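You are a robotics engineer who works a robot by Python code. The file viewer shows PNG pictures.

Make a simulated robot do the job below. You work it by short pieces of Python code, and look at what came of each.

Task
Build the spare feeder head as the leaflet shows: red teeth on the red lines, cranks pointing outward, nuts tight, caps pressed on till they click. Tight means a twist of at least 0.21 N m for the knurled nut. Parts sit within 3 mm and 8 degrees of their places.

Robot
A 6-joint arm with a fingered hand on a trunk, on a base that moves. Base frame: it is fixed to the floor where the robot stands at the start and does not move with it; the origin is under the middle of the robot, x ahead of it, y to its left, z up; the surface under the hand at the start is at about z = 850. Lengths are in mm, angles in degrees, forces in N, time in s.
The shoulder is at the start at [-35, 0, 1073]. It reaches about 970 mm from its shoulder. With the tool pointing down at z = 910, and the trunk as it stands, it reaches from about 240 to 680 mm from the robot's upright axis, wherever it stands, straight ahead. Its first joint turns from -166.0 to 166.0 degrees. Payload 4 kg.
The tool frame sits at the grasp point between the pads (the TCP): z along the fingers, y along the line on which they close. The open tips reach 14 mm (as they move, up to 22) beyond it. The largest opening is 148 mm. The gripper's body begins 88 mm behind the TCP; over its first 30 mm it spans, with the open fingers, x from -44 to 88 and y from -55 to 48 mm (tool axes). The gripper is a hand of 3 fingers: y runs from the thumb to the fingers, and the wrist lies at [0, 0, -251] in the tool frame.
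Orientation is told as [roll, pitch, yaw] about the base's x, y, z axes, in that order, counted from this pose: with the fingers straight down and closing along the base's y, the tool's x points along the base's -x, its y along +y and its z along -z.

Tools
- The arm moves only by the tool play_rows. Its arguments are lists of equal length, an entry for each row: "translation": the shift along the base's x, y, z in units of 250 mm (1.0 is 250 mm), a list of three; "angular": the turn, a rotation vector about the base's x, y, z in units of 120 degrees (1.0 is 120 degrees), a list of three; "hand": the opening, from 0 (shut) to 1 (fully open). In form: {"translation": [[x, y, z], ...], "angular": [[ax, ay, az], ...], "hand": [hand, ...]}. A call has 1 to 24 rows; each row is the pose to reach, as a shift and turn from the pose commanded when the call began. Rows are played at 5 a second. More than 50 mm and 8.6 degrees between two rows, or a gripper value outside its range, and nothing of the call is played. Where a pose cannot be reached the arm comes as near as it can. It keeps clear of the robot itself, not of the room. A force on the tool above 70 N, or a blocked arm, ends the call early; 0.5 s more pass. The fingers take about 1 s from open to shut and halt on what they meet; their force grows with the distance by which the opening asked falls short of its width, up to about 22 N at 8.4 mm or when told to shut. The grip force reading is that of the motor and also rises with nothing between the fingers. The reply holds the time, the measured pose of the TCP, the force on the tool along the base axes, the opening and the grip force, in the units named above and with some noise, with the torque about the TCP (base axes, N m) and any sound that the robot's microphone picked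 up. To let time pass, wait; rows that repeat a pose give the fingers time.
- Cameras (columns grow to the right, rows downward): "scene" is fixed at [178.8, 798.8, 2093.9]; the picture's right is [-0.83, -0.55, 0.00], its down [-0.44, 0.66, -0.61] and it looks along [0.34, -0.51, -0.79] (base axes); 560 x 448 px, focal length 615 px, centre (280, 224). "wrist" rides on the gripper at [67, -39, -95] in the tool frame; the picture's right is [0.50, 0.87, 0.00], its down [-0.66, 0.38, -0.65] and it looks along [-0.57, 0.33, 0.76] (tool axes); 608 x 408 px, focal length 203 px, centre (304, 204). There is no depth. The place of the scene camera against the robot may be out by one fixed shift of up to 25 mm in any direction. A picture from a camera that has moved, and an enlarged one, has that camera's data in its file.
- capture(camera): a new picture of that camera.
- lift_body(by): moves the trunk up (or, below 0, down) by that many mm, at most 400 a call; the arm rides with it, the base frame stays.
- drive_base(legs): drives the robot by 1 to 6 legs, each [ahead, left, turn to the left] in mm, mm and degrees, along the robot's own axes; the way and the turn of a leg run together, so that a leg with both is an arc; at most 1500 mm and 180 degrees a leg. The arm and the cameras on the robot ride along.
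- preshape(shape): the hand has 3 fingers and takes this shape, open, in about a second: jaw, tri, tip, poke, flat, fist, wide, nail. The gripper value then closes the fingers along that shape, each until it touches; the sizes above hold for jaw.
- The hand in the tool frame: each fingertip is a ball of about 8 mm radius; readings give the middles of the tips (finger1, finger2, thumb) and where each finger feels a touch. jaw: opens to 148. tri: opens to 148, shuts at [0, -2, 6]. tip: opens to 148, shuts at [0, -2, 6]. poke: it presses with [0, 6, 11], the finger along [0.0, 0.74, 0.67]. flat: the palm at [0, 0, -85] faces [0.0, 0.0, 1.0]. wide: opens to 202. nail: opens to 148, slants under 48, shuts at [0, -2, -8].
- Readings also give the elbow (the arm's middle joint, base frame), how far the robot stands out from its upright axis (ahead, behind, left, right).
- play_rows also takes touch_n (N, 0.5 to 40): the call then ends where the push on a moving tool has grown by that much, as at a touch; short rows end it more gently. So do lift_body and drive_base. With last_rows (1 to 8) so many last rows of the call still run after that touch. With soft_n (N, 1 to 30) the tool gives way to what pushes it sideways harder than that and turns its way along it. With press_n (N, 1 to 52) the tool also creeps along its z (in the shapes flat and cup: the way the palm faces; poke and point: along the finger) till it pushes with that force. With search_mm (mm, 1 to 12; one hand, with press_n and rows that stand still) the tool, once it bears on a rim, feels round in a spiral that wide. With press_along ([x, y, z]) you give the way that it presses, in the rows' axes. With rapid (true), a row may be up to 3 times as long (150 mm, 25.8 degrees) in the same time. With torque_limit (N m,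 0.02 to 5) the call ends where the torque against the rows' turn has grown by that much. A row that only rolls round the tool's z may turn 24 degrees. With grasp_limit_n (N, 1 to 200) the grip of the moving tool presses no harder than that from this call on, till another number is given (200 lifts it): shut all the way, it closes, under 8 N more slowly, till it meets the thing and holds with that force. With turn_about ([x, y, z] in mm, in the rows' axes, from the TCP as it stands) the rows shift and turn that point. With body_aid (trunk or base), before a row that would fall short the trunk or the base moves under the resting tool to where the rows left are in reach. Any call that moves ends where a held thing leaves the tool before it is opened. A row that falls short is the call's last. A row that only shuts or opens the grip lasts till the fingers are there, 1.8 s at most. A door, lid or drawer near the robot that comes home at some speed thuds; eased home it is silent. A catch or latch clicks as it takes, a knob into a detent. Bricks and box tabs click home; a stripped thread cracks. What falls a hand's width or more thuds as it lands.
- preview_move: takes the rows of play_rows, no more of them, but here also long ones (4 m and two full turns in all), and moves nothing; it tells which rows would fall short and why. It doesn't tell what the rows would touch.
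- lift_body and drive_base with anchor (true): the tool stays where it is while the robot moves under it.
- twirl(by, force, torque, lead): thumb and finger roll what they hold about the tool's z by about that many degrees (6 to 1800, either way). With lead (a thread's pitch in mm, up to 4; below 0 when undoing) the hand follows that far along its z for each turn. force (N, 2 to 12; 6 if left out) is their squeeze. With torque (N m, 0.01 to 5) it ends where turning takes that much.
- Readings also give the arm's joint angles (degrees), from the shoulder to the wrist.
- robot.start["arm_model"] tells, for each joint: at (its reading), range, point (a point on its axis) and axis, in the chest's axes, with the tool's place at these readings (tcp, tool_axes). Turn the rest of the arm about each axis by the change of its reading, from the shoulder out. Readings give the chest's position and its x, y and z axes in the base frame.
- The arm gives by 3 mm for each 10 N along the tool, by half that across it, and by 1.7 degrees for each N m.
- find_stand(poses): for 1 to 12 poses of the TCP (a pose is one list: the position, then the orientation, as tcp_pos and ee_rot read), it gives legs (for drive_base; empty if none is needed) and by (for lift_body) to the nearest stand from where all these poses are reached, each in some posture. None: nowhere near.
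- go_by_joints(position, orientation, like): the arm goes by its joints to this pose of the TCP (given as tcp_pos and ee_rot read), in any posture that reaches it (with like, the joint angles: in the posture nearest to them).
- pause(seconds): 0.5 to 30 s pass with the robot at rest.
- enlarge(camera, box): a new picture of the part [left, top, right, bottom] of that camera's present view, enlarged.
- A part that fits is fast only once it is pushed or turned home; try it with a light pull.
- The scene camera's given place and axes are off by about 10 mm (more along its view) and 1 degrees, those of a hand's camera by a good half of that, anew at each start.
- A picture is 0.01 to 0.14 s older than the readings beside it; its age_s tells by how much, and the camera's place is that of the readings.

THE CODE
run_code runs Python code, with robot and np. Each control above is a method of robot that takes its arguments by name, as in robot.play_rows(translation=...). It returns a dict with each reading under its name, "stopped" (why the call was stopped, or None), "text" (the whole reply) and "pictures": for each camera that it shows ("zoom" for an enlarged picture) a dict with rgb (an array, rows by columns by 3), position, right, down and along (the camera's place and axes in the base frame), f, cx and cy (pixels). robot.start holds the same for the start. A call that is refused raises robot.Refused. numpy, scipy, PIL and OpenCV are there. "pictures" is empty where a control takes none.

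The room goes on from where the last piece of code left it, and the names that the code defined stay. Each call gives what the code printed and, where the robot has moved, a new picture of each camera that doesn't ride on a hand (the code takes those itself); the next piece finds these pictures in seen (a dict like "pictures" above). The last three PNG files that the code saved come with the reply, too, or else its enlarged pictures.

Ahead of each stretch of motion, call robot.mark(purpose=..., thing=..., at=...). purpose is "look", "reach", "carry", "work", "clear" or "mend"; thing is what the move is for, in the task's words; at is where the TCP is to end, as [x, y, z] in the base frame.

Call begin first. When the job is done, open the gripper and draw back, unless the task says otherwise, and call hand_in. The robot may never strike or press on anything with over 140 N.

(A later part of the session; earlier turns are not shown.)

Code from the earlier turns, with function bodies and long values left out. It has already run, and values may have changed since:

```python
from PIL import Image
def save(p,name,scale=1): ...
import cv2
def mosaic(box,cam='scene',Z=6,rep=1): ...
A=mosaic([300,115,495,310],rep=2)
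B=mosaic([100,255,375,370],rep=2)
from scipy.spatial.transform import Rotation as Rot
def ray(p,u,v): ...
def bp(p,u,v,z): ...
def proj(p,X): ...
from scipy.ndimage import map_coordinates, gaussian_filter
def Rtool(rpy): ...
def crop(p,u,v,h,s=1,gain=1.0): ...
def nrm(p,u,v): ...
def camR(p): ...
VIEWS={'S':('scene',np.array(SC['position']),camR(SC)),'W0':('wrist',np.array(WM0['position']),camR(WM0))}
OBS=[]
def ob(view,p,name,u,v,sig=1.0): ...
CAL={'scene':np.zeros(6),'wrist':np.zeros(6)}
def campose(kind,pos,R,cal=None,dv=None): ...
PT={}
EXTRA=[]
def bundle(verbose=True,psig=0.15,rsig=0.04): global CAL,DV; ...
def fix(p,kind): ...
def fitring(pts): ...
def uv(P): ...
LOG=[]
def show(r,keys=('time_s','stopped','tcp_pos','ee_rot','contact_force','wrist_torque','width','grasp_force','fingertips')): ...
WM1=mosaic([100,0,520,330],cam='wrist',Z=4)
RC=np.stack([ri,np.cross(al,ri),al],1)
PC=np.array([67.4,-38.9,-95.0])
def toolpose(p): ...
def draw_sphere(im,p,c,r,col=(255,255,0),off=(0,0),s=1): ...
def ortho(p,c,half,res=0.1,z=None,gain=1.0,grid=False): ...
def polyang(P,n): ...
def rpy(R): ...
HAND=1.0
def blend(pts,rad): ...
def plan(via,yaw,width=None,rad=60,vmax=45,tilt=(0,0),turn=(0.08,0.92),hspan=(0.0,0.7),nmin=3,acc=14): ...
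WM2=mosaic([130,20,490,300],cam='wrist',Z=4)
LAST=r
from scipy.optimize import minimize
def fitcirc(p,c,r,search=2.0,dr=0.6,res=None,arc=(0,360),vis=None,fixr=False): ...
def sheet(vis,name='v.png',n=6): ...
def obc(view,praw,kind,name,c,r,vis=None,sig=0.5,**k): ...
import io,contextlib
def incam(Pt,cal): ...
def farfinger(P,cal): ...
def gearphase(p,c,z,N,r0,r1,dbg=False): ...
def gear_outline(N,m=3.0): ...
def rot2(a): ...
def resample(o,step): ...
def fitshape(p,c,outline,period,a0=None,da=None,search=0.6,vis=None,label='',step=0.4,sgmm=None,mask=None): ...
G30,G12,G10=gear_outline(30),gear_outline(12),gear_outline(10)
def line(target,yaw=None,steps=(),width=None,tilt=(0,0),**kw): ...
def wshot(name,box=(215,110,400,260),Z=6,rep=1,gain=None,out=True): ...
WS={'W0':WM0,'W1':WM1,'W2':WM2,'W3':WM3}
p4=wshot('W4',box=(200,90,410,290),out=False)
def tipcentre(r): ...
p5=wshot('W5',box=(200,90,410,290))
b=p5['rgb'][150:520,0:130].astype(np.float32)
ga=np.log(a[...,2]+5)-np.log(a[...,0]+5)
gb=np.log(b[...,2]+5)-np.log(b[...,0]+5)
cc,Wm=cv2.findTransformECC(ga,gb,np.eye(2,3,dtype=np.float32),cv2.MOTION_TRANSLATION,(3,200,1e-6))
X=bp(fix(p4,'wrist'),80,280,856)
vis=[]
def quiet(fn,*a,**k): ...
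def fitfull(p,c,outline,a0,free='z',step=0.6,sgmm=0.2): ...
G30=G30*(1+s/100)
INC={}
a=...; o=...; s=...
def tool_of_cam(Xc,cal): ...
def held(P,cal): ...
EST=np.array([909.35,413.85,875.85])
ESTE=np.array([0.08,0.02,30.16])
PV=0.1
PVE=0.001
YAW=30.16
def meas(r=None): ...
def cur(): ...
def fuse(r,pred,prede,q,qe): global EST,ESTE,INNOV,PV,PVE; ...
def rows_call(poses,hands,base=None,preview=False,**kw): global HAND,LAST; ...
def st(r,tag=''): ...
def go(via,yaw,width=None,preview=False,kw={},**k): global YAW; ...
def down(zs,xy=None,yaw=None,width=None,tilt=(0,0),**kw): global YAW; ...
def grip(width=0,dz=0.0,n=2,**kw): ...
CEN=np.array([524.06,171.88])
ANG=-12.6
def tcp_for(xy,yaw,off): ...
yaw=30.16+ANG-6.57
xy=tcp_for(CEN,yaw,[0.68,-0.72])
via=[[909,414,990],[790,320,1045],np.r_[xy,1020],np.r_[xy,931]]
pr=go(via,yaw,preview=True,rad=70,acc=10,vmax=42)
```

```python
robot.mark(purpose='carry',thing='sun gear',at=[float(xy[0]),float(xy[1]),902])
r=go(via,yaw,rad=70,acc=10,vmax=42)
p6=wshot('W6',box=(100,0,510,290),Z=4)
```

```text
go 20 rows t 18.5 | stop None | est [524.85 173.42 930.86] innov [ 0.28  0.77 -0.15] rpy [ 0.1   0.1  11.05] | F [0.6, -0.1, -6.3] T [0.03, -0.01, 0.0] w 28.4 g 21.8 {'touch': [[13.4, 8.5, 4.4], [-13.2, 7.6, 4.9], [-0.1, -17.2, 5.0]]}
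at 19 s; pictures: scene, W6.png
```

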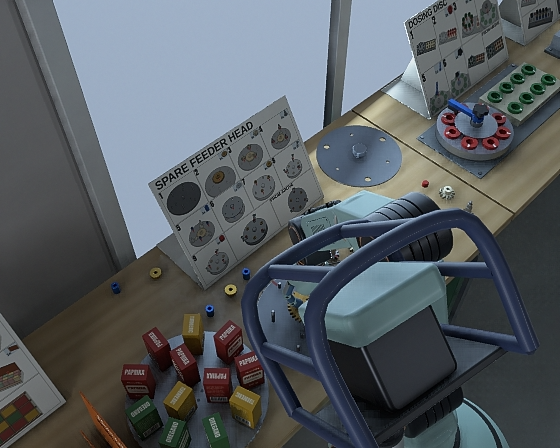

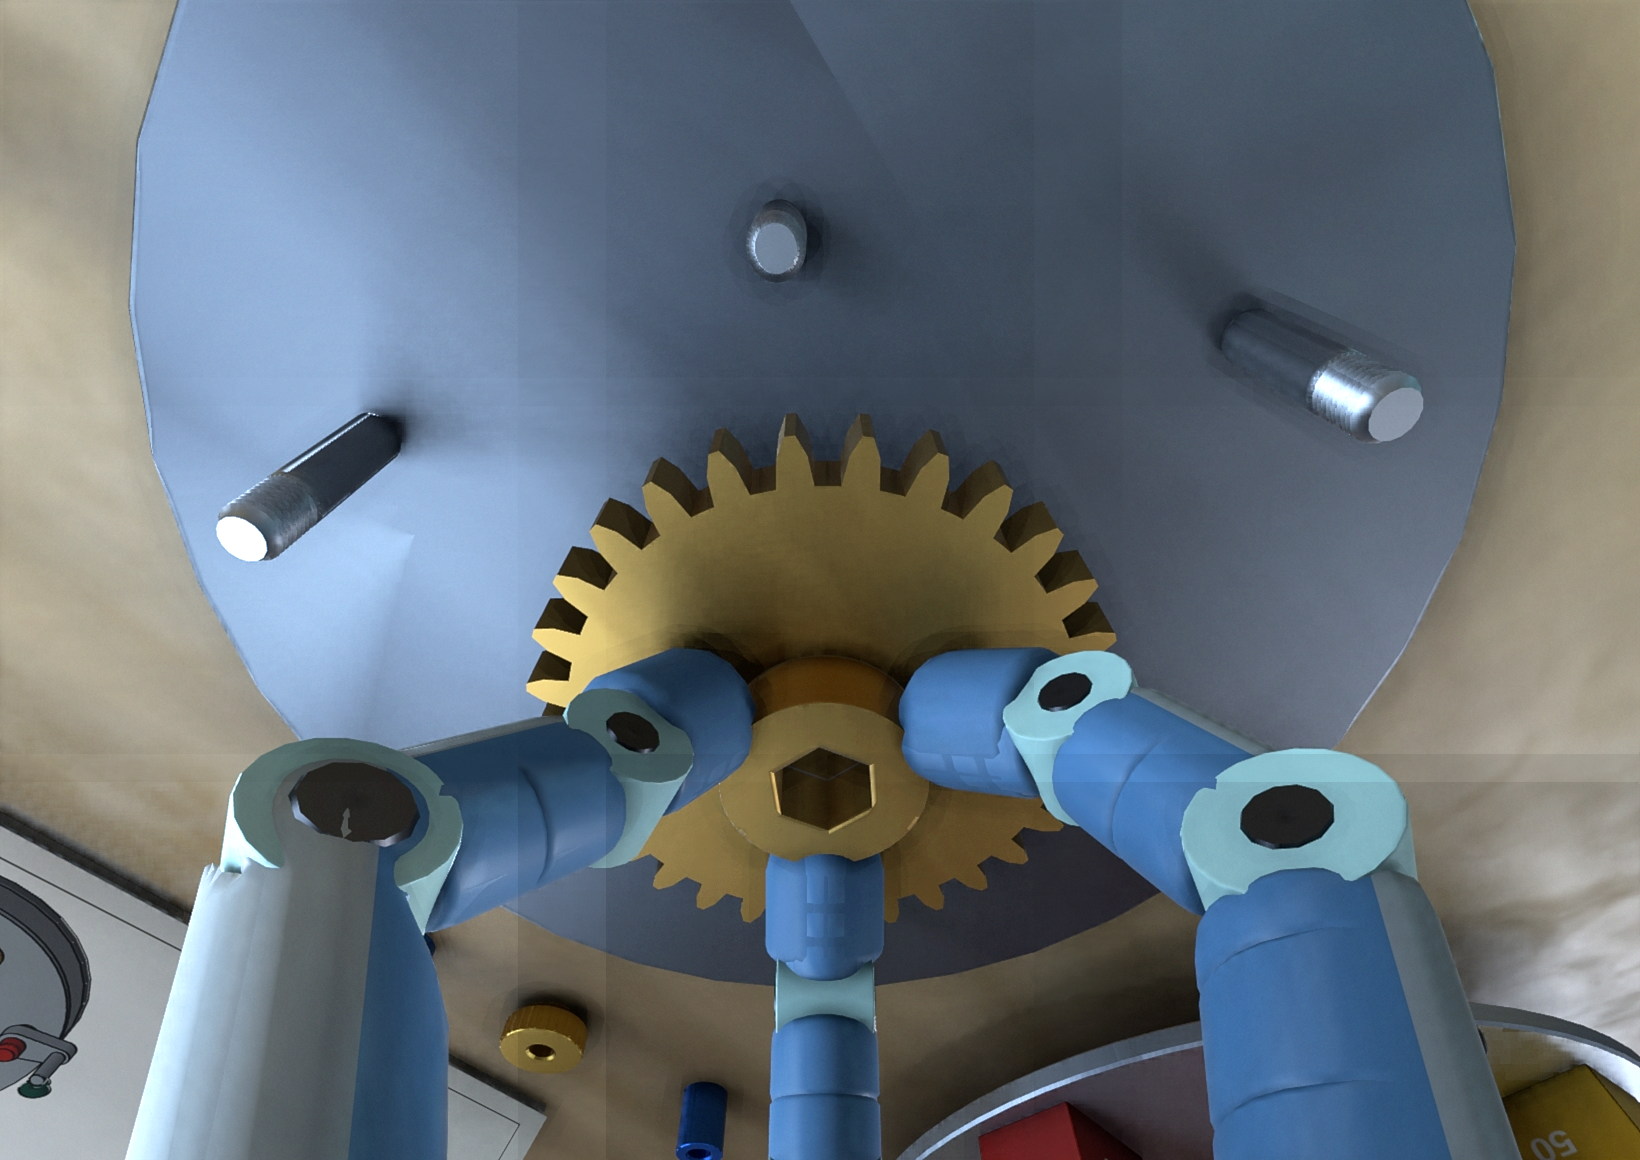

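```python
vis=[]
for n,rr in (('stA',3.0),('stB',3.0),('iB',2.8)): obc('W6',p6,'wrist',n,PT[n],rr,vis,search=2,dr=0.2)
obc('W6',p6,'wrist','nutC',PT['nutC'],13.8,vis,search=2,sig=0.8)
def plate(P,cal):
    names=['pinA','pinB','pinC','iA','iB','iC','stA','stB','stC'];z=np.array([P[n][0]+1j*P[n][1] for n in names]);c=z.mean()
    nom=np.radians([0,-120,120,0,-120,120,-60,180,60]);w=(z-c)*np.exp(-1j*nom);a=np.angle(w.sum());w=w*np.exp(-1j*a)
    d=w-np.array([96]*3+[63]*3+[w[6:].real.mean()]*3)
    global PLATE;PLATE=(c,np.degrees(a),w[6:].real.mean())
    return np.r_[d.real/0.05,d.imag/0.05]
EXTRA[:]=[farfinger,held,plate]
bundle(False,psig=0.5,rsig=0.06);plate(PT,CAL);print(PLATE,DV['W6'],PT['stA'],PT['pinA'],PT['iA'])
def fixv(nm):
    p=WS[nm];q=dict(p);pos,R=campose('wrist',np.array(p['position']),camR(p),CAL,DV.get(nm));q.update(position=pos,right=R[:,0],down=R[:,1],along=R[:,2]);return q
def tool_from_cam(pf):
    c=CAL['wrist'];Rc=RC@Rot.from_rotvec(np.radians(c[3:])).as_matrix();R=camR(pf)@Rc.T;return pf['position']-R@(PC+RC@c[:3]),R
pf=fixv('W6');t,R=tool_from_cam(pf);print('tool',t,rpy(R))
o,a,s=fitfull(pf,t+R@[0.68,-0.72,15.77],G30,-12.6);print('gear',o,a,'in tool',R.T@(o-t));print(fitcirc(pf,o+[0,0,12.9],16,vis=vis))
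sheet(vis)
```

```text
W6 stA [547.33  90.86 919.08] 2.99 1.55
W6 stB [440.46 189.24 919.08] 2.98 1.27
W6 iB [479.71 124.22 893.85] 2.89 0.95
W6 nutC [714.16 211.41 864.48] 14.06 0.69
cal {'scene': array([-0.75, -6.17, -9.62,  0.7 , -0.12,  0.62]), 'wrist': array([-2.77, -3.35,  0.45, -0.43,  0.44, -0.19])} rms 0.5016587556957639 
sd [2.39 2.33 1.29 0.09 0.1  0.06 0.33 0.49 0.44 0.07 0.08 0.1 ]
(np.complex128(523.8578140187751+171.5993837895758j), np.float64(-12.637315618416858), np.float64(83.76757373631114)) [-0.39  1.86  0.35 -0.05 -0.04 -0.01] [548.84  91.66 919.83] [617.55 150.6  894.94] [585.34 157.82 894.69]
tool [525.78 173.92 931.52] [ 0.12  0.01 11.01]
gear [525.41 172.89 915.01] -13.126898739854626 in tool [ 0.55 -0.98 16.52]
(array([525.55, 172.95, 927.91]), np.float64(16.064811524756212), np.float64(0.7443725758206491))
at 19 s; pictures: v.png
```

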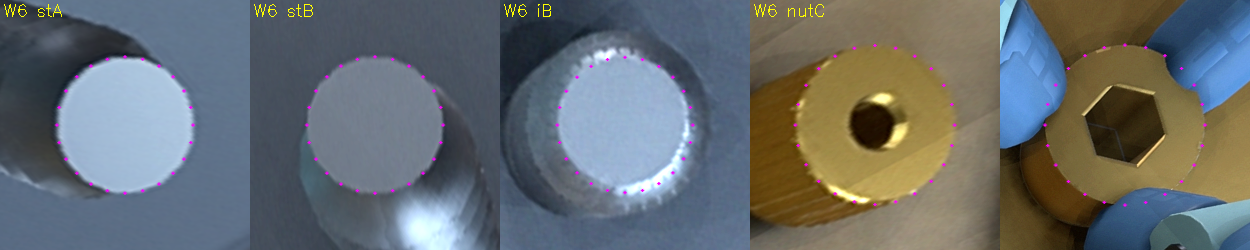

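```python
CEN=np.array([PLATE[0].real,PLATE[0].imag]);ANG=PLATE[1]
def insert(dxy,dyaw,dzs,tilt=None,**kw):
    global YAW
    t,R=cur();e=ESTE.copy();e[2]+=dyaw
    if tilt is not None: e[:2]=tilt
    Q=Rtool(e);YAW=e[2];zs=t[2]-np.cumsum(dzs)
    r=rows_call([(np.r_[t[:2]+dxy,z],Q) for z in zs],[HAND]*len(zs),(t,R),**kw);st(r,'insert');return r
r=insert(CEN-o[:2],ANG-a,[2,3,2,1.5,1.5,1.5,2,3,3,3,2,1.5,1.2,1,1,1,1,1,1],tilt=(0,0),touch_n=8)
p7=wshot('W7',box=(100,0,510,290),Z=4)
```

```text
insert t 22.9 | stop stopped in row 19: the force on the tool changed by as much as was asked; the commanded pose now lies on the row's line, as far along as the tool got | est [523.5  171.35 901.35] innov [ 0.21 -0.79  3.69] rpy [-0.36 -0.15 10.97] | F [0.3, 4.9, -3.6] T [0.04, 0.0, 0.02] w 29.0 g 21.8 {'touch': [[13.3, 7.3, 4.7], [-12.5, 7.7, 4.7], [0.5, -15.9, 4.8]]}
at 23 s; pictures: scene, W7.png
```

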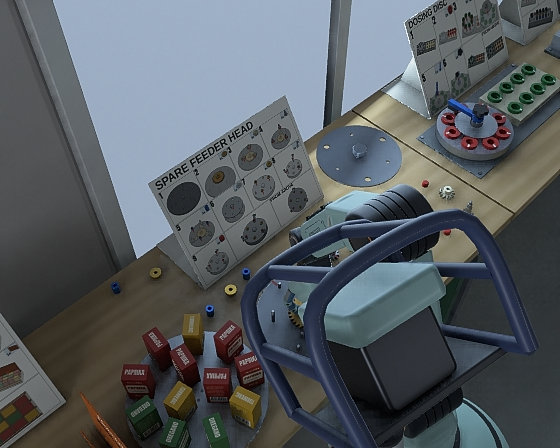

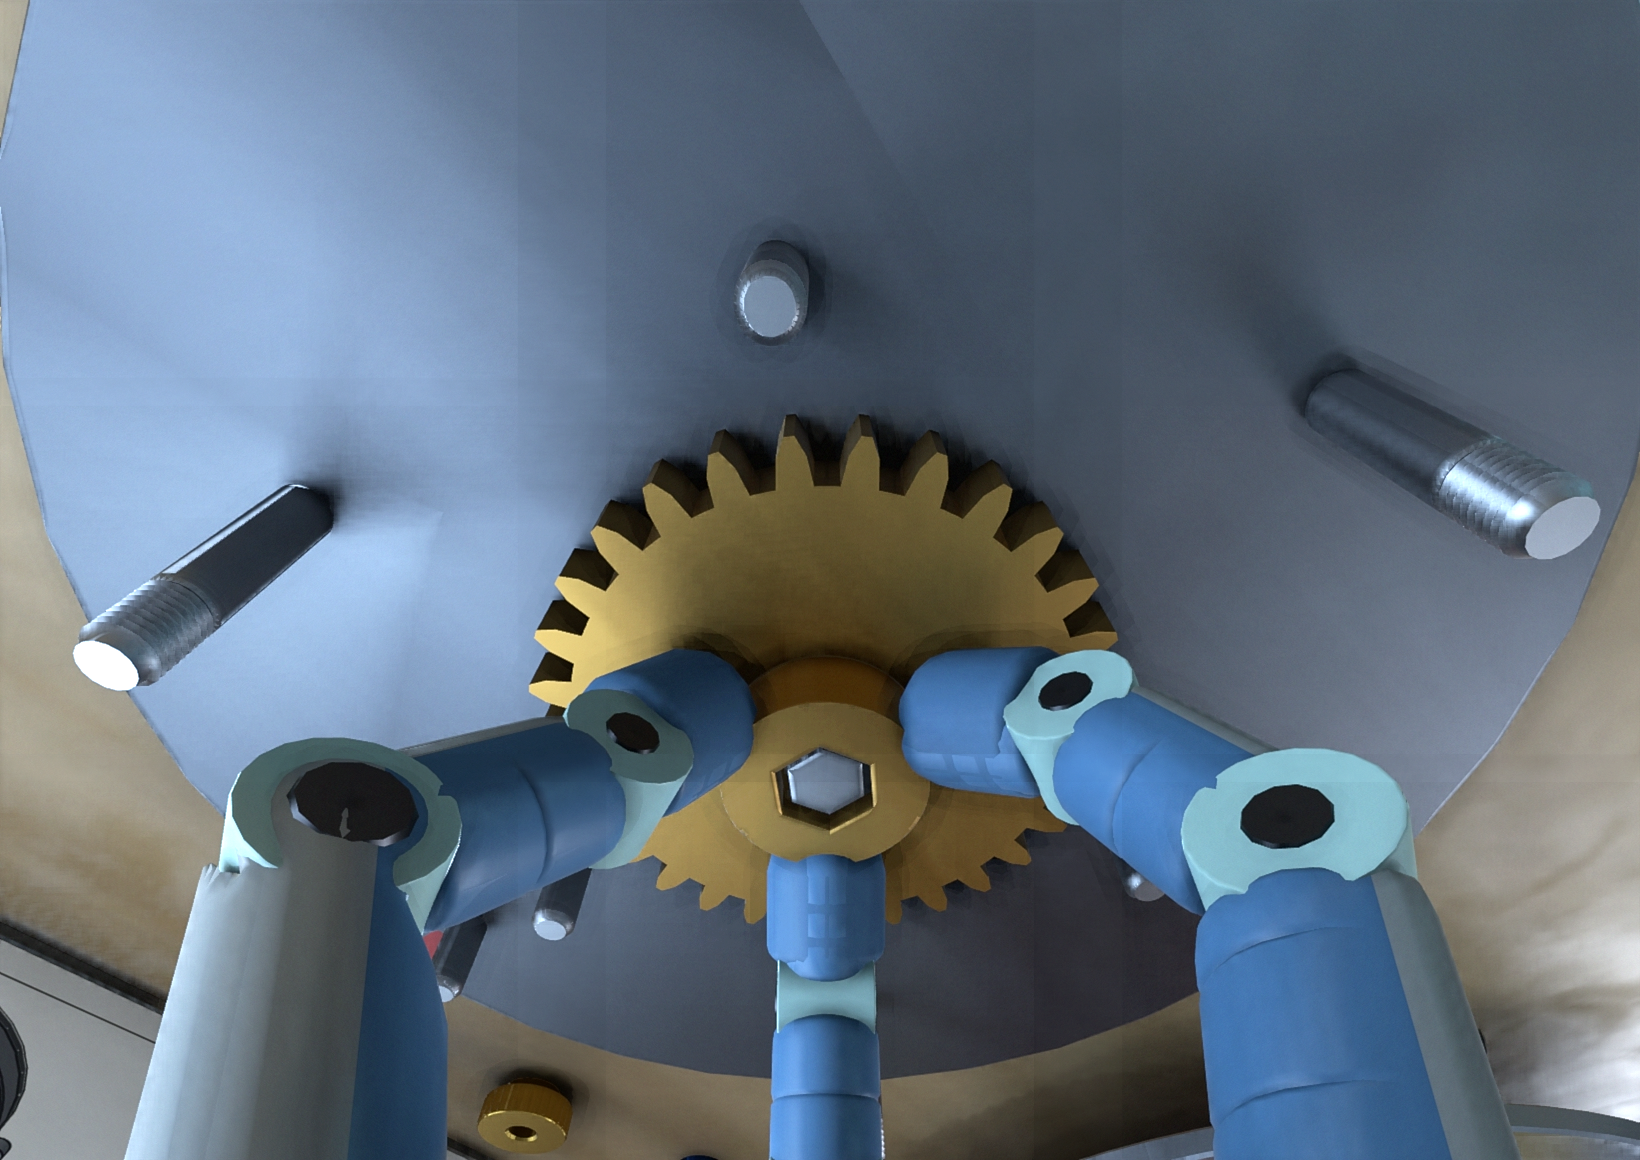

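```python
vis=[]
for n,rr in (('stA',3.0),('stB',3.0),('iB',2.8),('iA',2.8)): quiet(obc,'W7',p7,'wrist',n,PT[n],rr,vis,search=2,fixr=True)
quiet(obc,'W6',p6,'wrist','iB',PT['iB']+[-1.5,-1,0],2.8,vis,search=1.5,fixr=True)
quiet(obc,'W7',p7,'wrist','nutC',PT['nutC'],13.8,vis,search=3,sig=1,fixr=True)
OBS[:]=[o for o in OBS if not(o[0]=='W6' and o[1]=='nutC')];OBS[:]=[o for o in OBS if not(o[0]=='W7' and o[1]=='nutC')]
ob('S',B,'redC',1182.5,589,1);ob('W1',WM1,'redC',1268,260,2)
OBS[:]=[o for o in OBS if o[1]!='redC']
ob('S',B,'redA',1063.5,182,1);ob('W1',WM1,'redA',841,397,1)
bundle(False,psig=0.7,rsig=0.06);plate(PT,CAL);print(PLATE,DV,PT['stA'],PT['pinA'],PT['iA'],PT['redA'])
pf=fixv('W7');t,R=tool_from_cam(pf);print('tool',t,rpy(R))
o,a,s=fitfull(pf,t+R@[0.55,-0.98,16.5],G30,-12.6);print('gear',o,a,'in tool',R.T@(o-t))
sheet(vis,'v2.png')
vis=[];Af=fix(A,'scene');W0f=fixv('W0');GA={}
for n in ('id1','id2','id3'):
    for nm,p in (('S',Af),('W0',W0f)): GA[n,nm]=fitshape(p,np.r_[PT[n][:2],860.3],G12,30,vis=vis,label=n+nm,search=0.45)
PT['sp3']=bp(Af,1026,520,PT['sp1'][2])
for n in ('sp1','sp2','sp3'):
    for nm,p in (('S',Af),('W0',W0f)):
        if (n,nm)!=('sp3','W0'): GA[n,nm]=fitshape(p,np.r_[PT[n][:2],860.3],G10,36,vis=vis,label=n+nm,search=0.9)
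sheet(vis,n=4)
```

```text
cal {'scene': array([-1.51, -4.7 , -7.95,  0.77, -0.06,  0.65]), 'wrist': array([-2.64, -3.09,  0.41, -0.36,  0.38, -0.17])} rms 0.46550409397406556 
sd [2.5  2.33 1.39 0.09 0.11 0.08 0.35 0.48 0.44 0.07 0.09 0.1 ]
(np.complex128(523.6903516129116+171.05740075624732j), np.float64(-12.702105842474191), np.float64(83.71080129005067)) {'W0': array([ 0.51,  0.47, -0.09,  0.02,  0.03,  0.02]), 'W1': array([-0.07, -0.48,  0.89, -0.02,  0.02, -0.04]), 'W2': array([ 0.71, -0.84, -2.56,  0.01, -0.01,  0.03]), 'W3': array([ 0.76, -0.58, -0.12,  0.01,  0.01,  0.  ]), 'W4': array([-0.07, -0.86, -0.01,  0.01, -0.  , -0.  ]), 'W5': array([ 0.,  0., -0., -0., -0.,  0.]), 'W6': array([-0.91,  1.42,  0.26,  0.01,  0.01,  0.  ]), 'W7': array([ 0.01,  1.54,  0.91, -0.04, -0.05, -0.02])} [548.58  91.14 919.79] [617.36 149.95 894.98] [585.16 157.2  894.82] [625.76 148.18 876.7 ]
tool [524.41 172.06 901.7 ] [-0.36 -0.19 10.97]
gear [524.01 171.13 885.33] -12.723155520715672 in tool [ 0.62 -0.73 16.37]
id1S [528.59 -65.96 860.3 ] angle 6.12 score 0.8
id1W0 [528.92 -65.71 860.3 ] angle 6.14 score 0.75
id2S [365.08 -14.21 860.3 ] angle 20.64 score 0.82
id2W0 [365.34 -14.01 860.3 ] angle 20.56 score 0.83
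id3S [ 411.63 -356.29  860.3 ] angle 24.38 score 0.74
id3W0 [ 411.6  -356.12  860.3 ] angle 24.49 score 0.61
sp1S [648.4  -67.53 860.3 ] angle 5.83 score 0.7
sp1W0 [648.84 -67.02 860.3 ] angle 5.68 score 0.65
sp2S [568.36 -13.92 860.3 ] angle 23.21 score 0.75
sp2W0 [568.69 -13.44 860.3 ] angle 23.41 score 0.69
sp3S [ 337.95 -314.28  860.3 ] angle 30.74 score 0.68
at 23 s; pictures: v2.png, v.png
```

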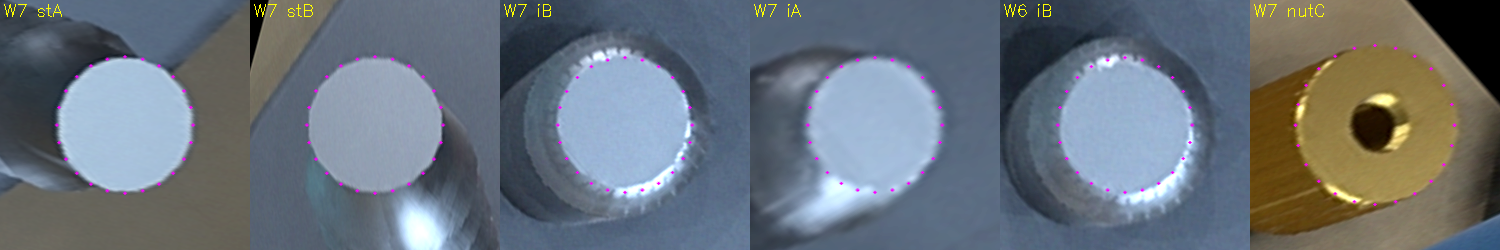

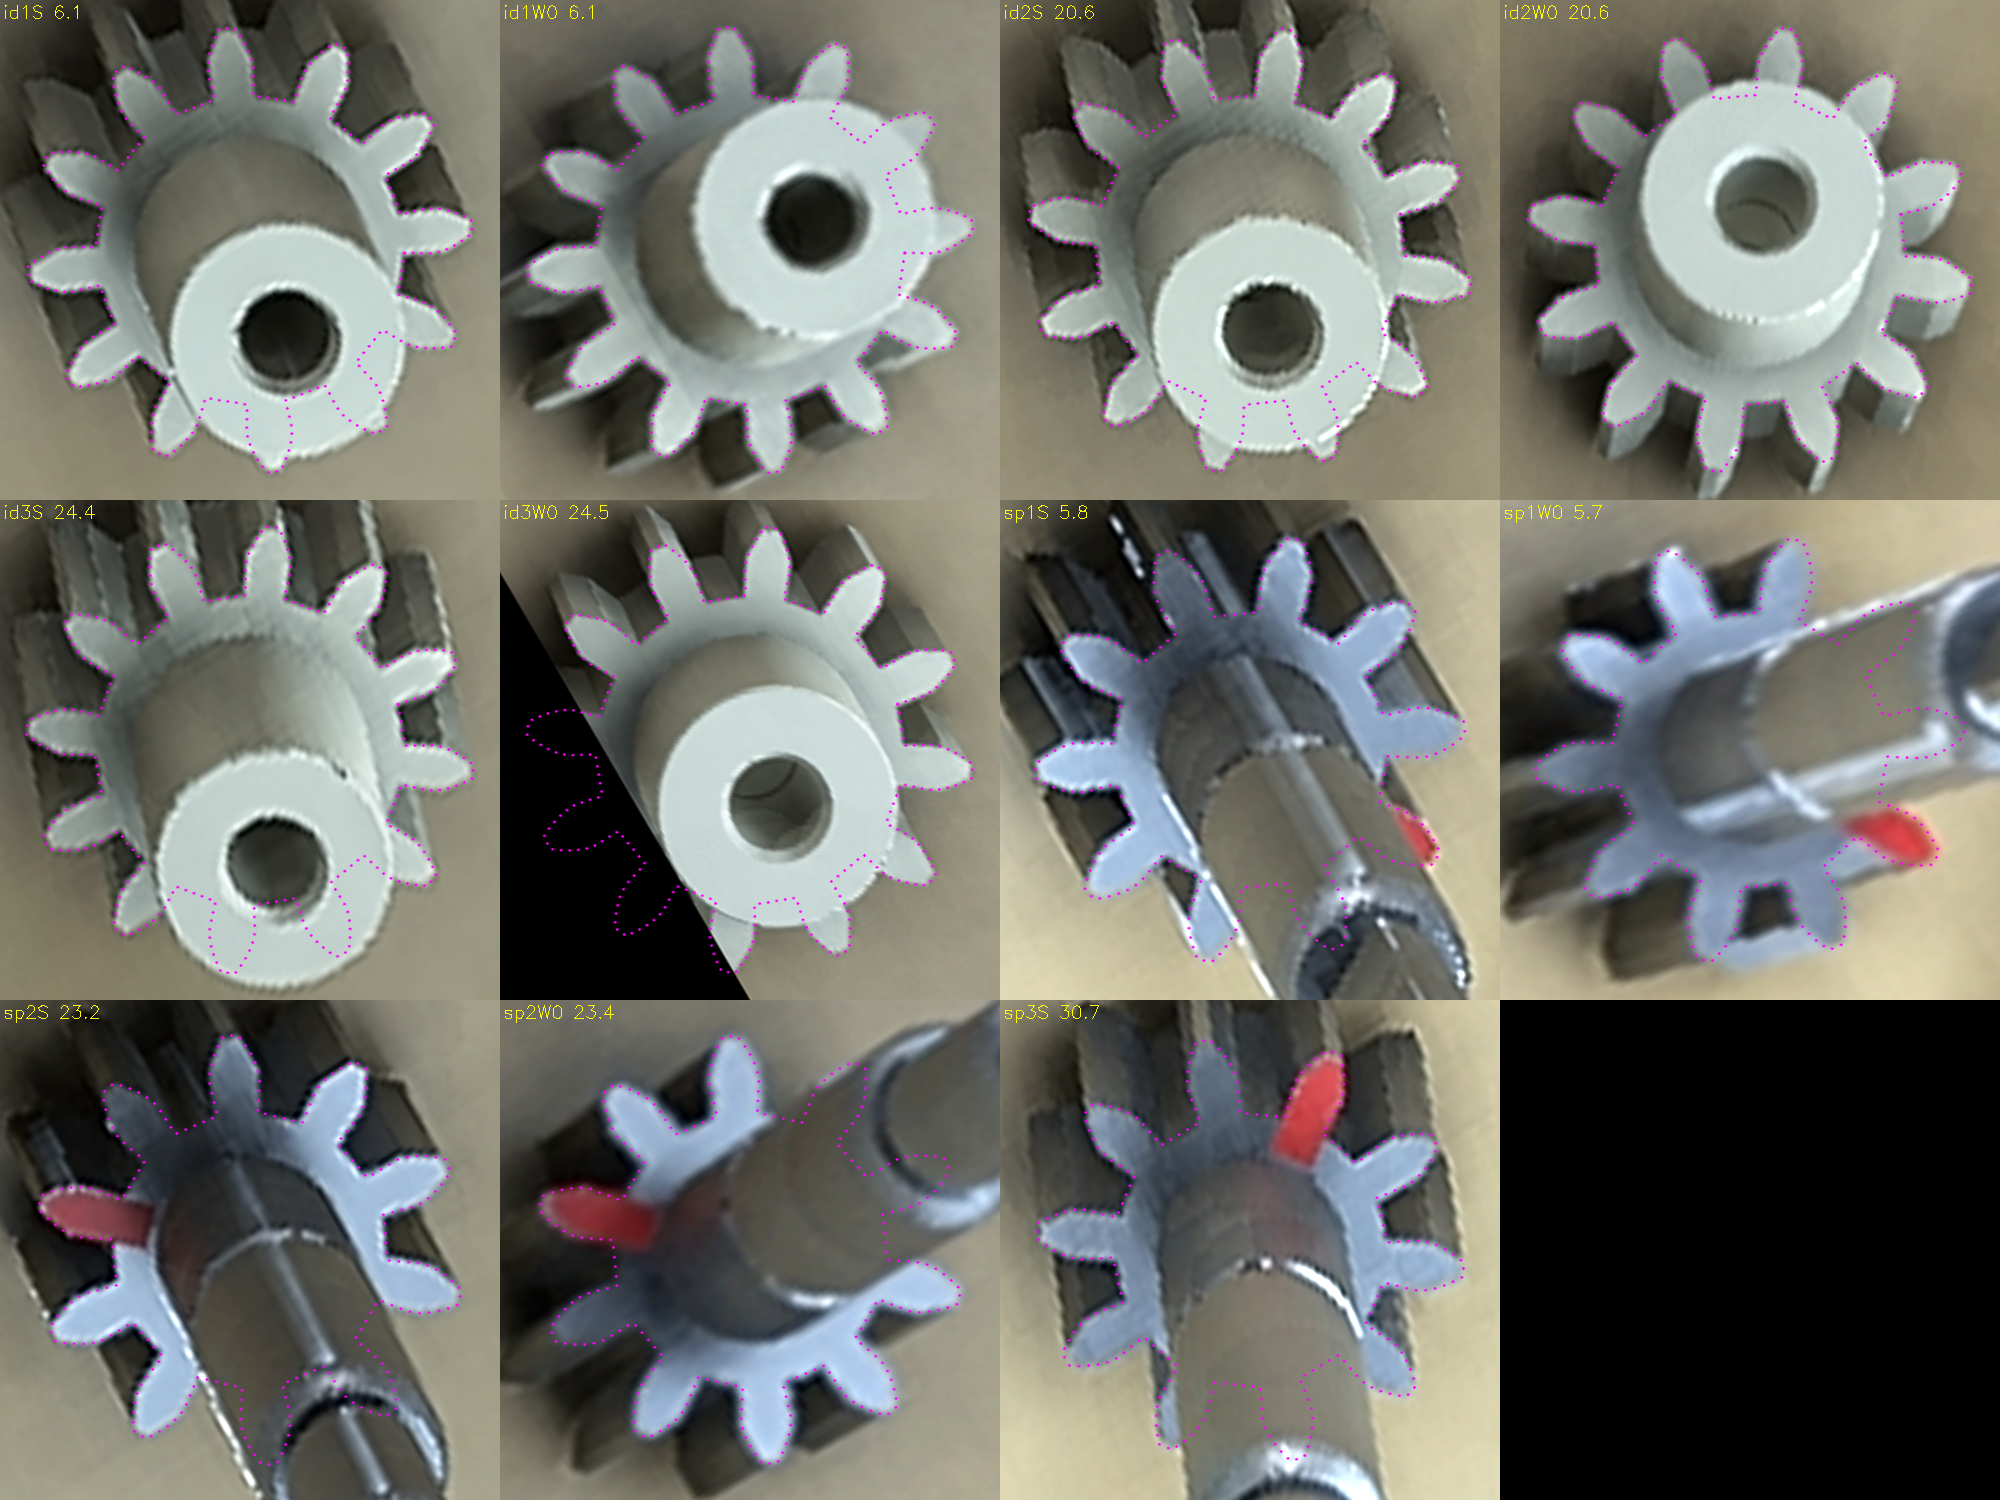

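```python
CEN=np.array([PLATE[0].real,PLATE[0].imag]);ANG=PLATE[1];ZP=875.4
def station(r,k): 
    a=np.radians(ANG+{'A':0,'B':-120,'C':120,'a':-60,'b':180,'c':60}[k]);return CEN+r*np.array([np.cos(a),np.sin(a)])
def release(thing,width,rise,steps=None,nopen=2):
    global PV
    t,R=cur();robot.mark(purpose='clear',thing=thing,at=(t+[0,0,rise]).tolist())
    e=ESTE.copy();zs=[0]*nopen+list(rise*np.array(steps or [0.1,0.38,0.75,1.0]))
    PV=PV+0.5
    r=rows_call([(t+[0,0,z],R) for z in zs],[width/148]*len(zs),(t,R));st(r,'release');return r
def look(nm,box=(205,70,415,280),Z=6,out=False):
    p=wshot(nm,box=box,Z=Z,out=out);VIEWS.pop(nm);pf=fix(p,'wrist');t,R=tool_from_cam(pf);return pf,t,R
r=release('sun gear',44,30)
ESTE[:2]=meas(r)[1][:2]
ID={n:(np.mean([GA[n,k][0] for k in('S','W0')],0),np.mean([GA[n,k][1] for k in('S','W0')])) for n in('id1','id2','id3')}
c,a=ID['id1'];gy=17.3-((ANG+15-a+15)%30-15);print(c,a,gy)
robot.mark(purpose='reach',thing='idler gear',at=[float(c[0]),float(c[1]),876])
r=go([np.r_[EST[:2],965],np.r_[c[:2],965],np.r_[c[:2],905]],gy,38,rad=45)
pf,t,R=look('W8',out=True);vis=[]
o,a=fitshape(pf,c,G12,30,a0=a,da=3,search=2,vis=vis,label='id1');print(fitfull(pf,o,G12,a),fitcirc(pf,o+[0,0,11.5],10.9),'tool',t,rpy(R));sheet(vis)
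```

```text
release t 25.7 | stop None | est [524.29 171.39 930.37] innov [ 1.01  0.05 -1.26] rpy [-0.38 -0.18 11.01] | F [0.4, 0.2, 0.7] T [0.01, 0.01, -0.02] w 44.0 g 0.1 
[528.76 -65.84 860.3 ] 6.130823936480594 21.132929778954786
go 11 rows t 28.4 | stop None | est [527.86 -66.07 905.19] innov [-1.12 -0.3   0.24] rpy [ 0.11 -0.1  21.21] | F [0.6, 1.2, -0.1] T [0.0, 0.0, 0.06] w 37.2 g 0.2 
id1 [527.5  -67.53 860.3 ] angle 6.1 score 0.8
(array([528.18, -66.58, 858.26]), np.float64(6.093229530753625), np.float64(-2.0436293634104477)) (array([527.64, -67.26, 871.8 ]), np.float64(10.670892387457474), np.float64(0.9153372924468063)) tool [527.34 -66.26 905.43] [ 0.15 -0.11 21.21]
at 28 s; pictures: scene, W8.png, v.png
```

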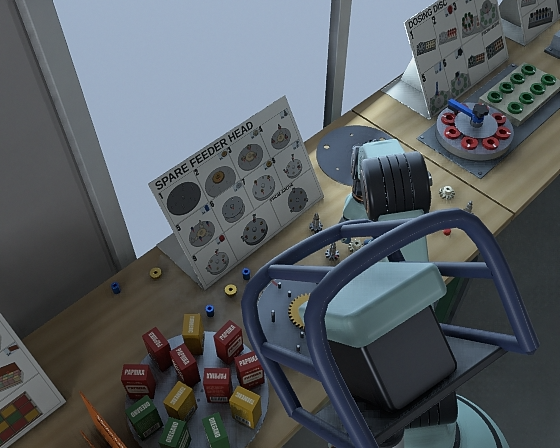

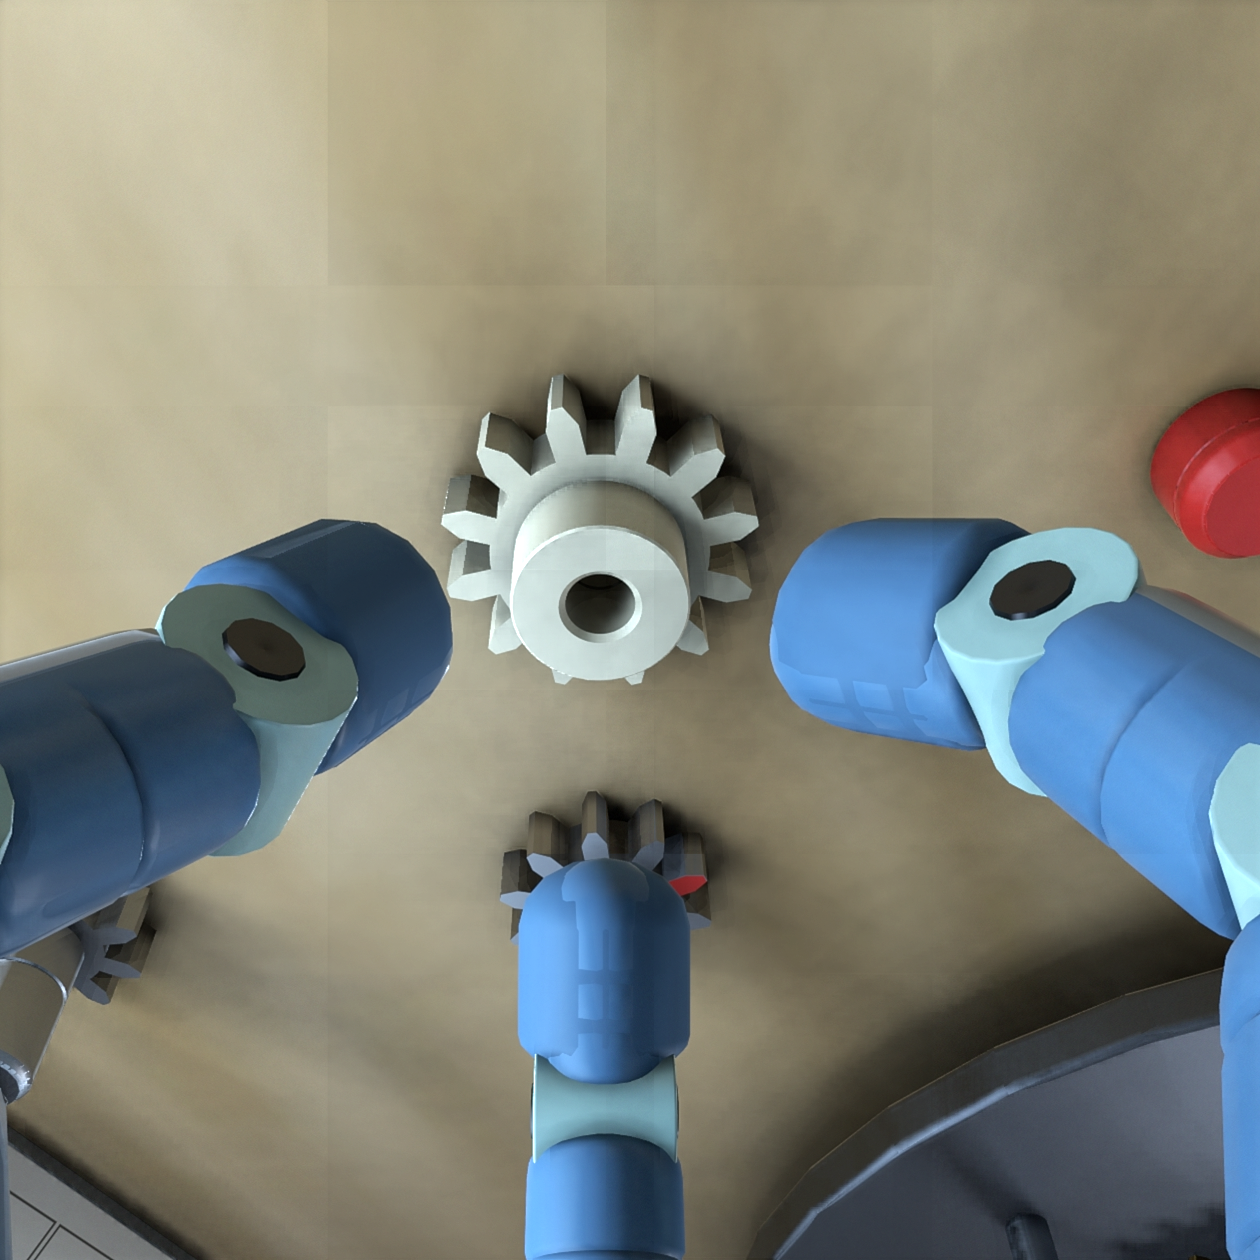

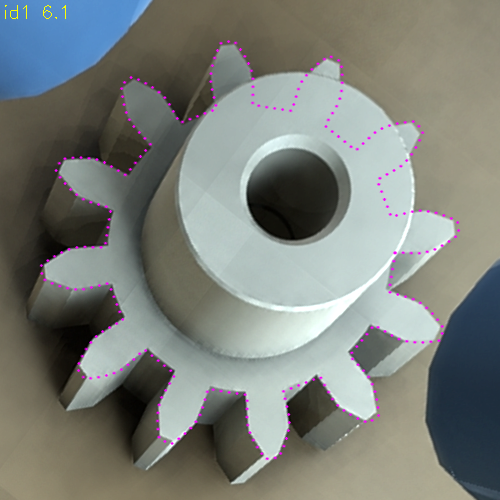

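```python
def fingerpt(p,u,v,lat,which='f1'):
    c=CAL['wrist'];pos=PC+RC@c[:3];Rc=RC@Rot.from_rotvec(np.radians(c[3:])).as_matrix();d=Rc@np.r_[nrm(p,u,v),1]
    a=np.radians(30 if which=='f1' else -90);er=np.array([np.cos(a),np.sin(a),0]);n=np.array([np.sin(a),-np.cos(a),0])*(1 if which=='f1' else -1)
    s=(lat-n@pos)/(n@d);P=pos+s*d;return np.array([er@P,P[2]])
print('w49.8 f1 distal',fingerpt(WM2,1031,577,9),'mid',fingerpt(WM2,1270,722,10),'mid rim',[fingerpt(WM2,*c,10) for c in [(1280,650),(1408,725),(1152,735),(1370,670),(1200,668)]])
print('   thumb distal',fingerpt(WM2,437,618,9,'t'),'mid',fingerpt(WM2,145,713,10,'t'),[fingerpt(WM2,*c,10,'t') for c in [(130,645),(5,715),(45,660)]])
print('w28.7 f1 distal',fingerpt(p6,1065,692,9),'mid',fingerpt(p6,1287,816,10),'rim',[fingerpt(p6,*c,10) for c in [(1300,750),(1405,815),(1375,770)]],[fingerpt(p6,*c,9) for c in [(1100,652),(1130,672)]])
print('   thumb distal',fingerpt(p6,632,732,9,'t'),'mid',fingerpt(p6,354,803,10,'t'),[fingerpt(p6,*c,10,'t') for c in [(340,740),(232,805),(262,755)]])
print('w148 f1 distal',fingerpt(WM1,1468,553,9),'mid',fingerpt(WM1,1555,799,10))
# spindle profile
Af=fix(A,'scene');c=GA['sp2','S'][0]
def zon(p,c,u,v,rad=0):
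    o,d=ray(p,u,v);s=((c[:2]-o[:2])@d[:2]);s=s/(d[:2]@d[:2])-rad/np.linalg.norm(d[:2]);return (o+s*d)[2]
for nm,(x,y,rad) in dict(tip=(383,775,0),Dtop=(360,880,5.5),Dbot=(352,975,6),shoulder=(345,1003,8),ring=(350,1130,8),foot=(340,1197,8)).items(): print(nm,zon(Af,c,125+x/5,745+(y-700)/5,rad))
```

```text
w49.8 f1 distal [47.9 -9.4] mid [ 57.39 -42.16] mid rim [array([ 61.66, -35.01]), array([ 64.55, -46.71]), array([ 49.4 , -39.23]), array([ 65.5 , -40.48]), array([ 55.77, -33.67])]
   thumb distal [ 41.76 -13.84] mid [ 59.15 -42.51] [array([ 63.31, -36.07]), array([ 66.34, -47.12]), array([ 67.1 , -40.85])]
w28.7 f1 distal [37.67 -8.94] mid [ 50.36 -39.91] rim [array([ 54.35, -33.02]), array([ 57.63, -43.91]), array([ 58.08, -38.36])] [array([43.26, -4.23]), array([ 45.13, -10.45])]
   thumb distal [ 32.59 -14.01] mid [ 53.3  -40.28] [array([ 57.07, -33.86]), array([ 60.45, -44.76]), array([ 61.11, -38.79])]
w148 f1 distal [ 77.79 -14.65] mid [ 66.14 -46.95]
tip 908.1550155001933
Dtop 901.1073761680234
Dbot 888.8094659076071
shoulder 887.6064798071061
ring 870.184873527109
foot 860.6831256562541
at 28 s; pictures: none, as the robot has not moved
```

```python
OFF=np.array([0.6,-0.8,0])
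def pick(dxy,dz,wopen,limit=12,dyaw=0.0,prof=(0.25,0.6,0.87,1.0),tilt=(0,0),**kw):
    global YAW
    t,R=cur();e=ESTE.copy();e[:2]=tilt;e[2]+=dyaw;YAW=e[2];Q=Rtool(e)
    poses=[(np.r_[t[:2]+np.array(dxy)*min(1,(i+1)/2),t[2]+dz*f],Q) for i,f in enumerate(prof)]
    r=rows_call(poses+[poses[-1]]*2,[wopen/148]*len(prof)+[0,0],(t,R),grasp_limit_n=limit,**kw);st(r,'pick');print('   tips',r['fingertips'],tipcentre(r)[:2]);return r
def aim(o,t,R,off=OFF): return (o-t-R@off)[:2]
r=pick(aim(o,t,R),876.0-0.5*(t[2]+EST[2]),30)
pf,t,R=look('W9',out=True);vis=[]
oh,rr,_=fitcirc(pf,t+R@[0.6,-0.8,4.5],10.7,vis=vis);print('hub',oh,rr,R.T@(oh-t));vis=[]
o,a=fitshape(pf,t+R@[0.6,-0.8,16],G12,30,a0=6.1,da=5,search=1.5,vis=vis,label='held');print(R.T@(o-t),a-rpy(R)[2]);sheet(vis)
```

```text
pick t 31.0 | stop None | est [527.86 -66.16 875.65] innov [-0.9   0.45 -0.48] rpy [ 0.01  0.13 21.21] | F [-0.4, 0.2, -0.8] T [-0.02, -0.02, -0.01] w 19.2 g 9.7 {'mean force': [0.02, -0.07, -0.07], 'touch': [[11.2, 6.0, 5.0], [-9.6, 4.3, 5.1], [2.1, -9.9, 4.7]]}
   >> mean force: [0.02, -0.07, -0.07]
   tips [[14.8, 8.9, 5.6], [-13.3, 7.0, 5.3], [0.0, -15.7, 4.5]] (array([1.27, 0.29]), np.float64(16.039374792183786))
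hub [526.14 -66.05 870.63] 11.109380960492281 [1.26 0.45 4.5 ]
held [526.15 -67.06 859.13] angle 9.98 score 0.26
[ 1.56 -0.51 16.  ] -11.250396846225449
at 31 s; pictures: scene, W9.png, v.png
```

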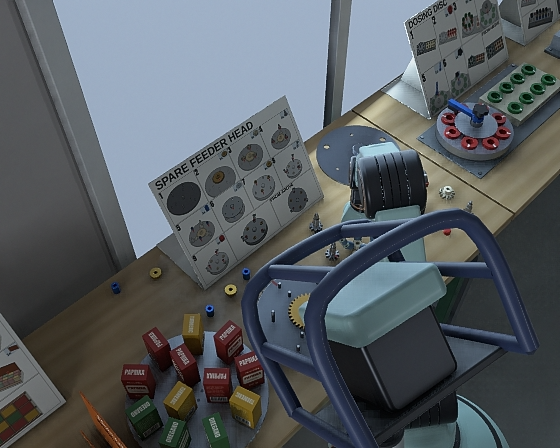

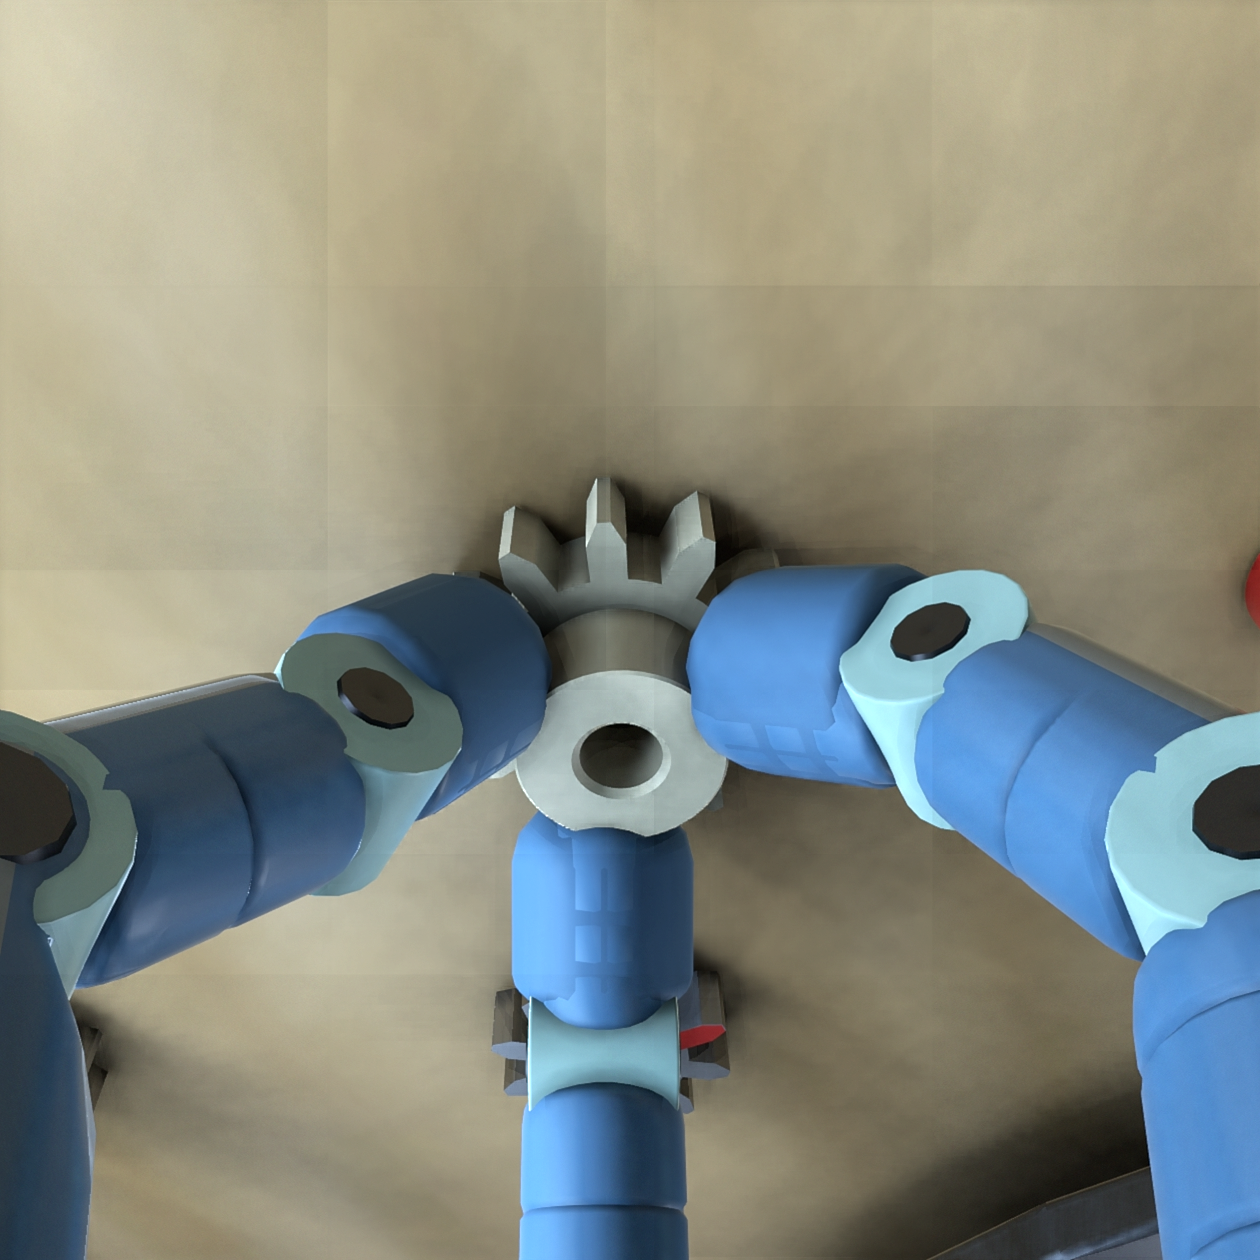

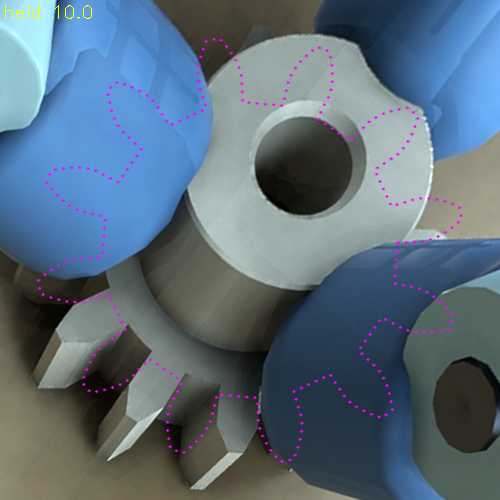

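```python
def poly_gear(N,m=3.0):
    rp=N*m/2;rf=rp-1.2*m;ra=rp+2.75
    return rp,rf,ra
vis=[];p8=fix(WS['W8'],'wrist')
# learn the true tooth outline from the unobstructed picture
im=ortho(p8,[527.5,-67.53,860.3],24,0.04);Rm=cv2.getRotationMatrix2D((599.5,599.5),-(6.1+210-180),1);im=cv2.warpAffine(im,Rm,(1200,1200))
im=im[450:750,50:350].copy();im=cv2.resize(im,None,fx=3,fy=3,interpolation=cv2.INTER_CUBIC)
for x in range(-22,-9): cv2.line(im,(int(((x+24)/0.04-50)*3),0),(int(((x+24)/0.04-50)*3),900),(255,0,0),1);cv2.putText(im,str(-x),(int(((x+24)/0.04-50)*3),20),0,0.5,(255,255,0),1)
for y in range(-5,6): cv2.line(im,(0,int(450+y*75)),(900,int(450+y*75)),(255,0,0),1)
Image.fromarray(im).save('c.png')
z=t[2]-4.5
for zz in (871.0,871.6): print(fitcirc(pf,np.r_[oh[:2],zz],10.9,search=1)[:2],fitcirc(pf,np.r_[oh[:2],zz],4.9,search=1,dr=0.25)[:2])
o,a=fitshape(pf,np.r_[oh[:2]-[0.3,0.3],859.7],G12,30,search=0.9,vis=vis,label='held');print(R.T@(o-t),a-rpy(R)[2]);sheet(vis)
```

```text
(array([525.97, -66.28, 871.  ]), np.float64(11.065534759473486)) (array([526.22, -65.91, 871.  ]), np.float64(4.991594467211421))
(array([525.68, -66.68, 871.6 ]), np.float64(10.998739895323297)) (array([525.94, -66.31, 871.6 ]), np.float64(4.958299172071299))
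held [525.82 -66.45 859.7 ] angle 26.69 score 0.34
[ 1.65  0.18 15.44] 5.467330250244277
at 31 s; pictures: c.png, v.png
```

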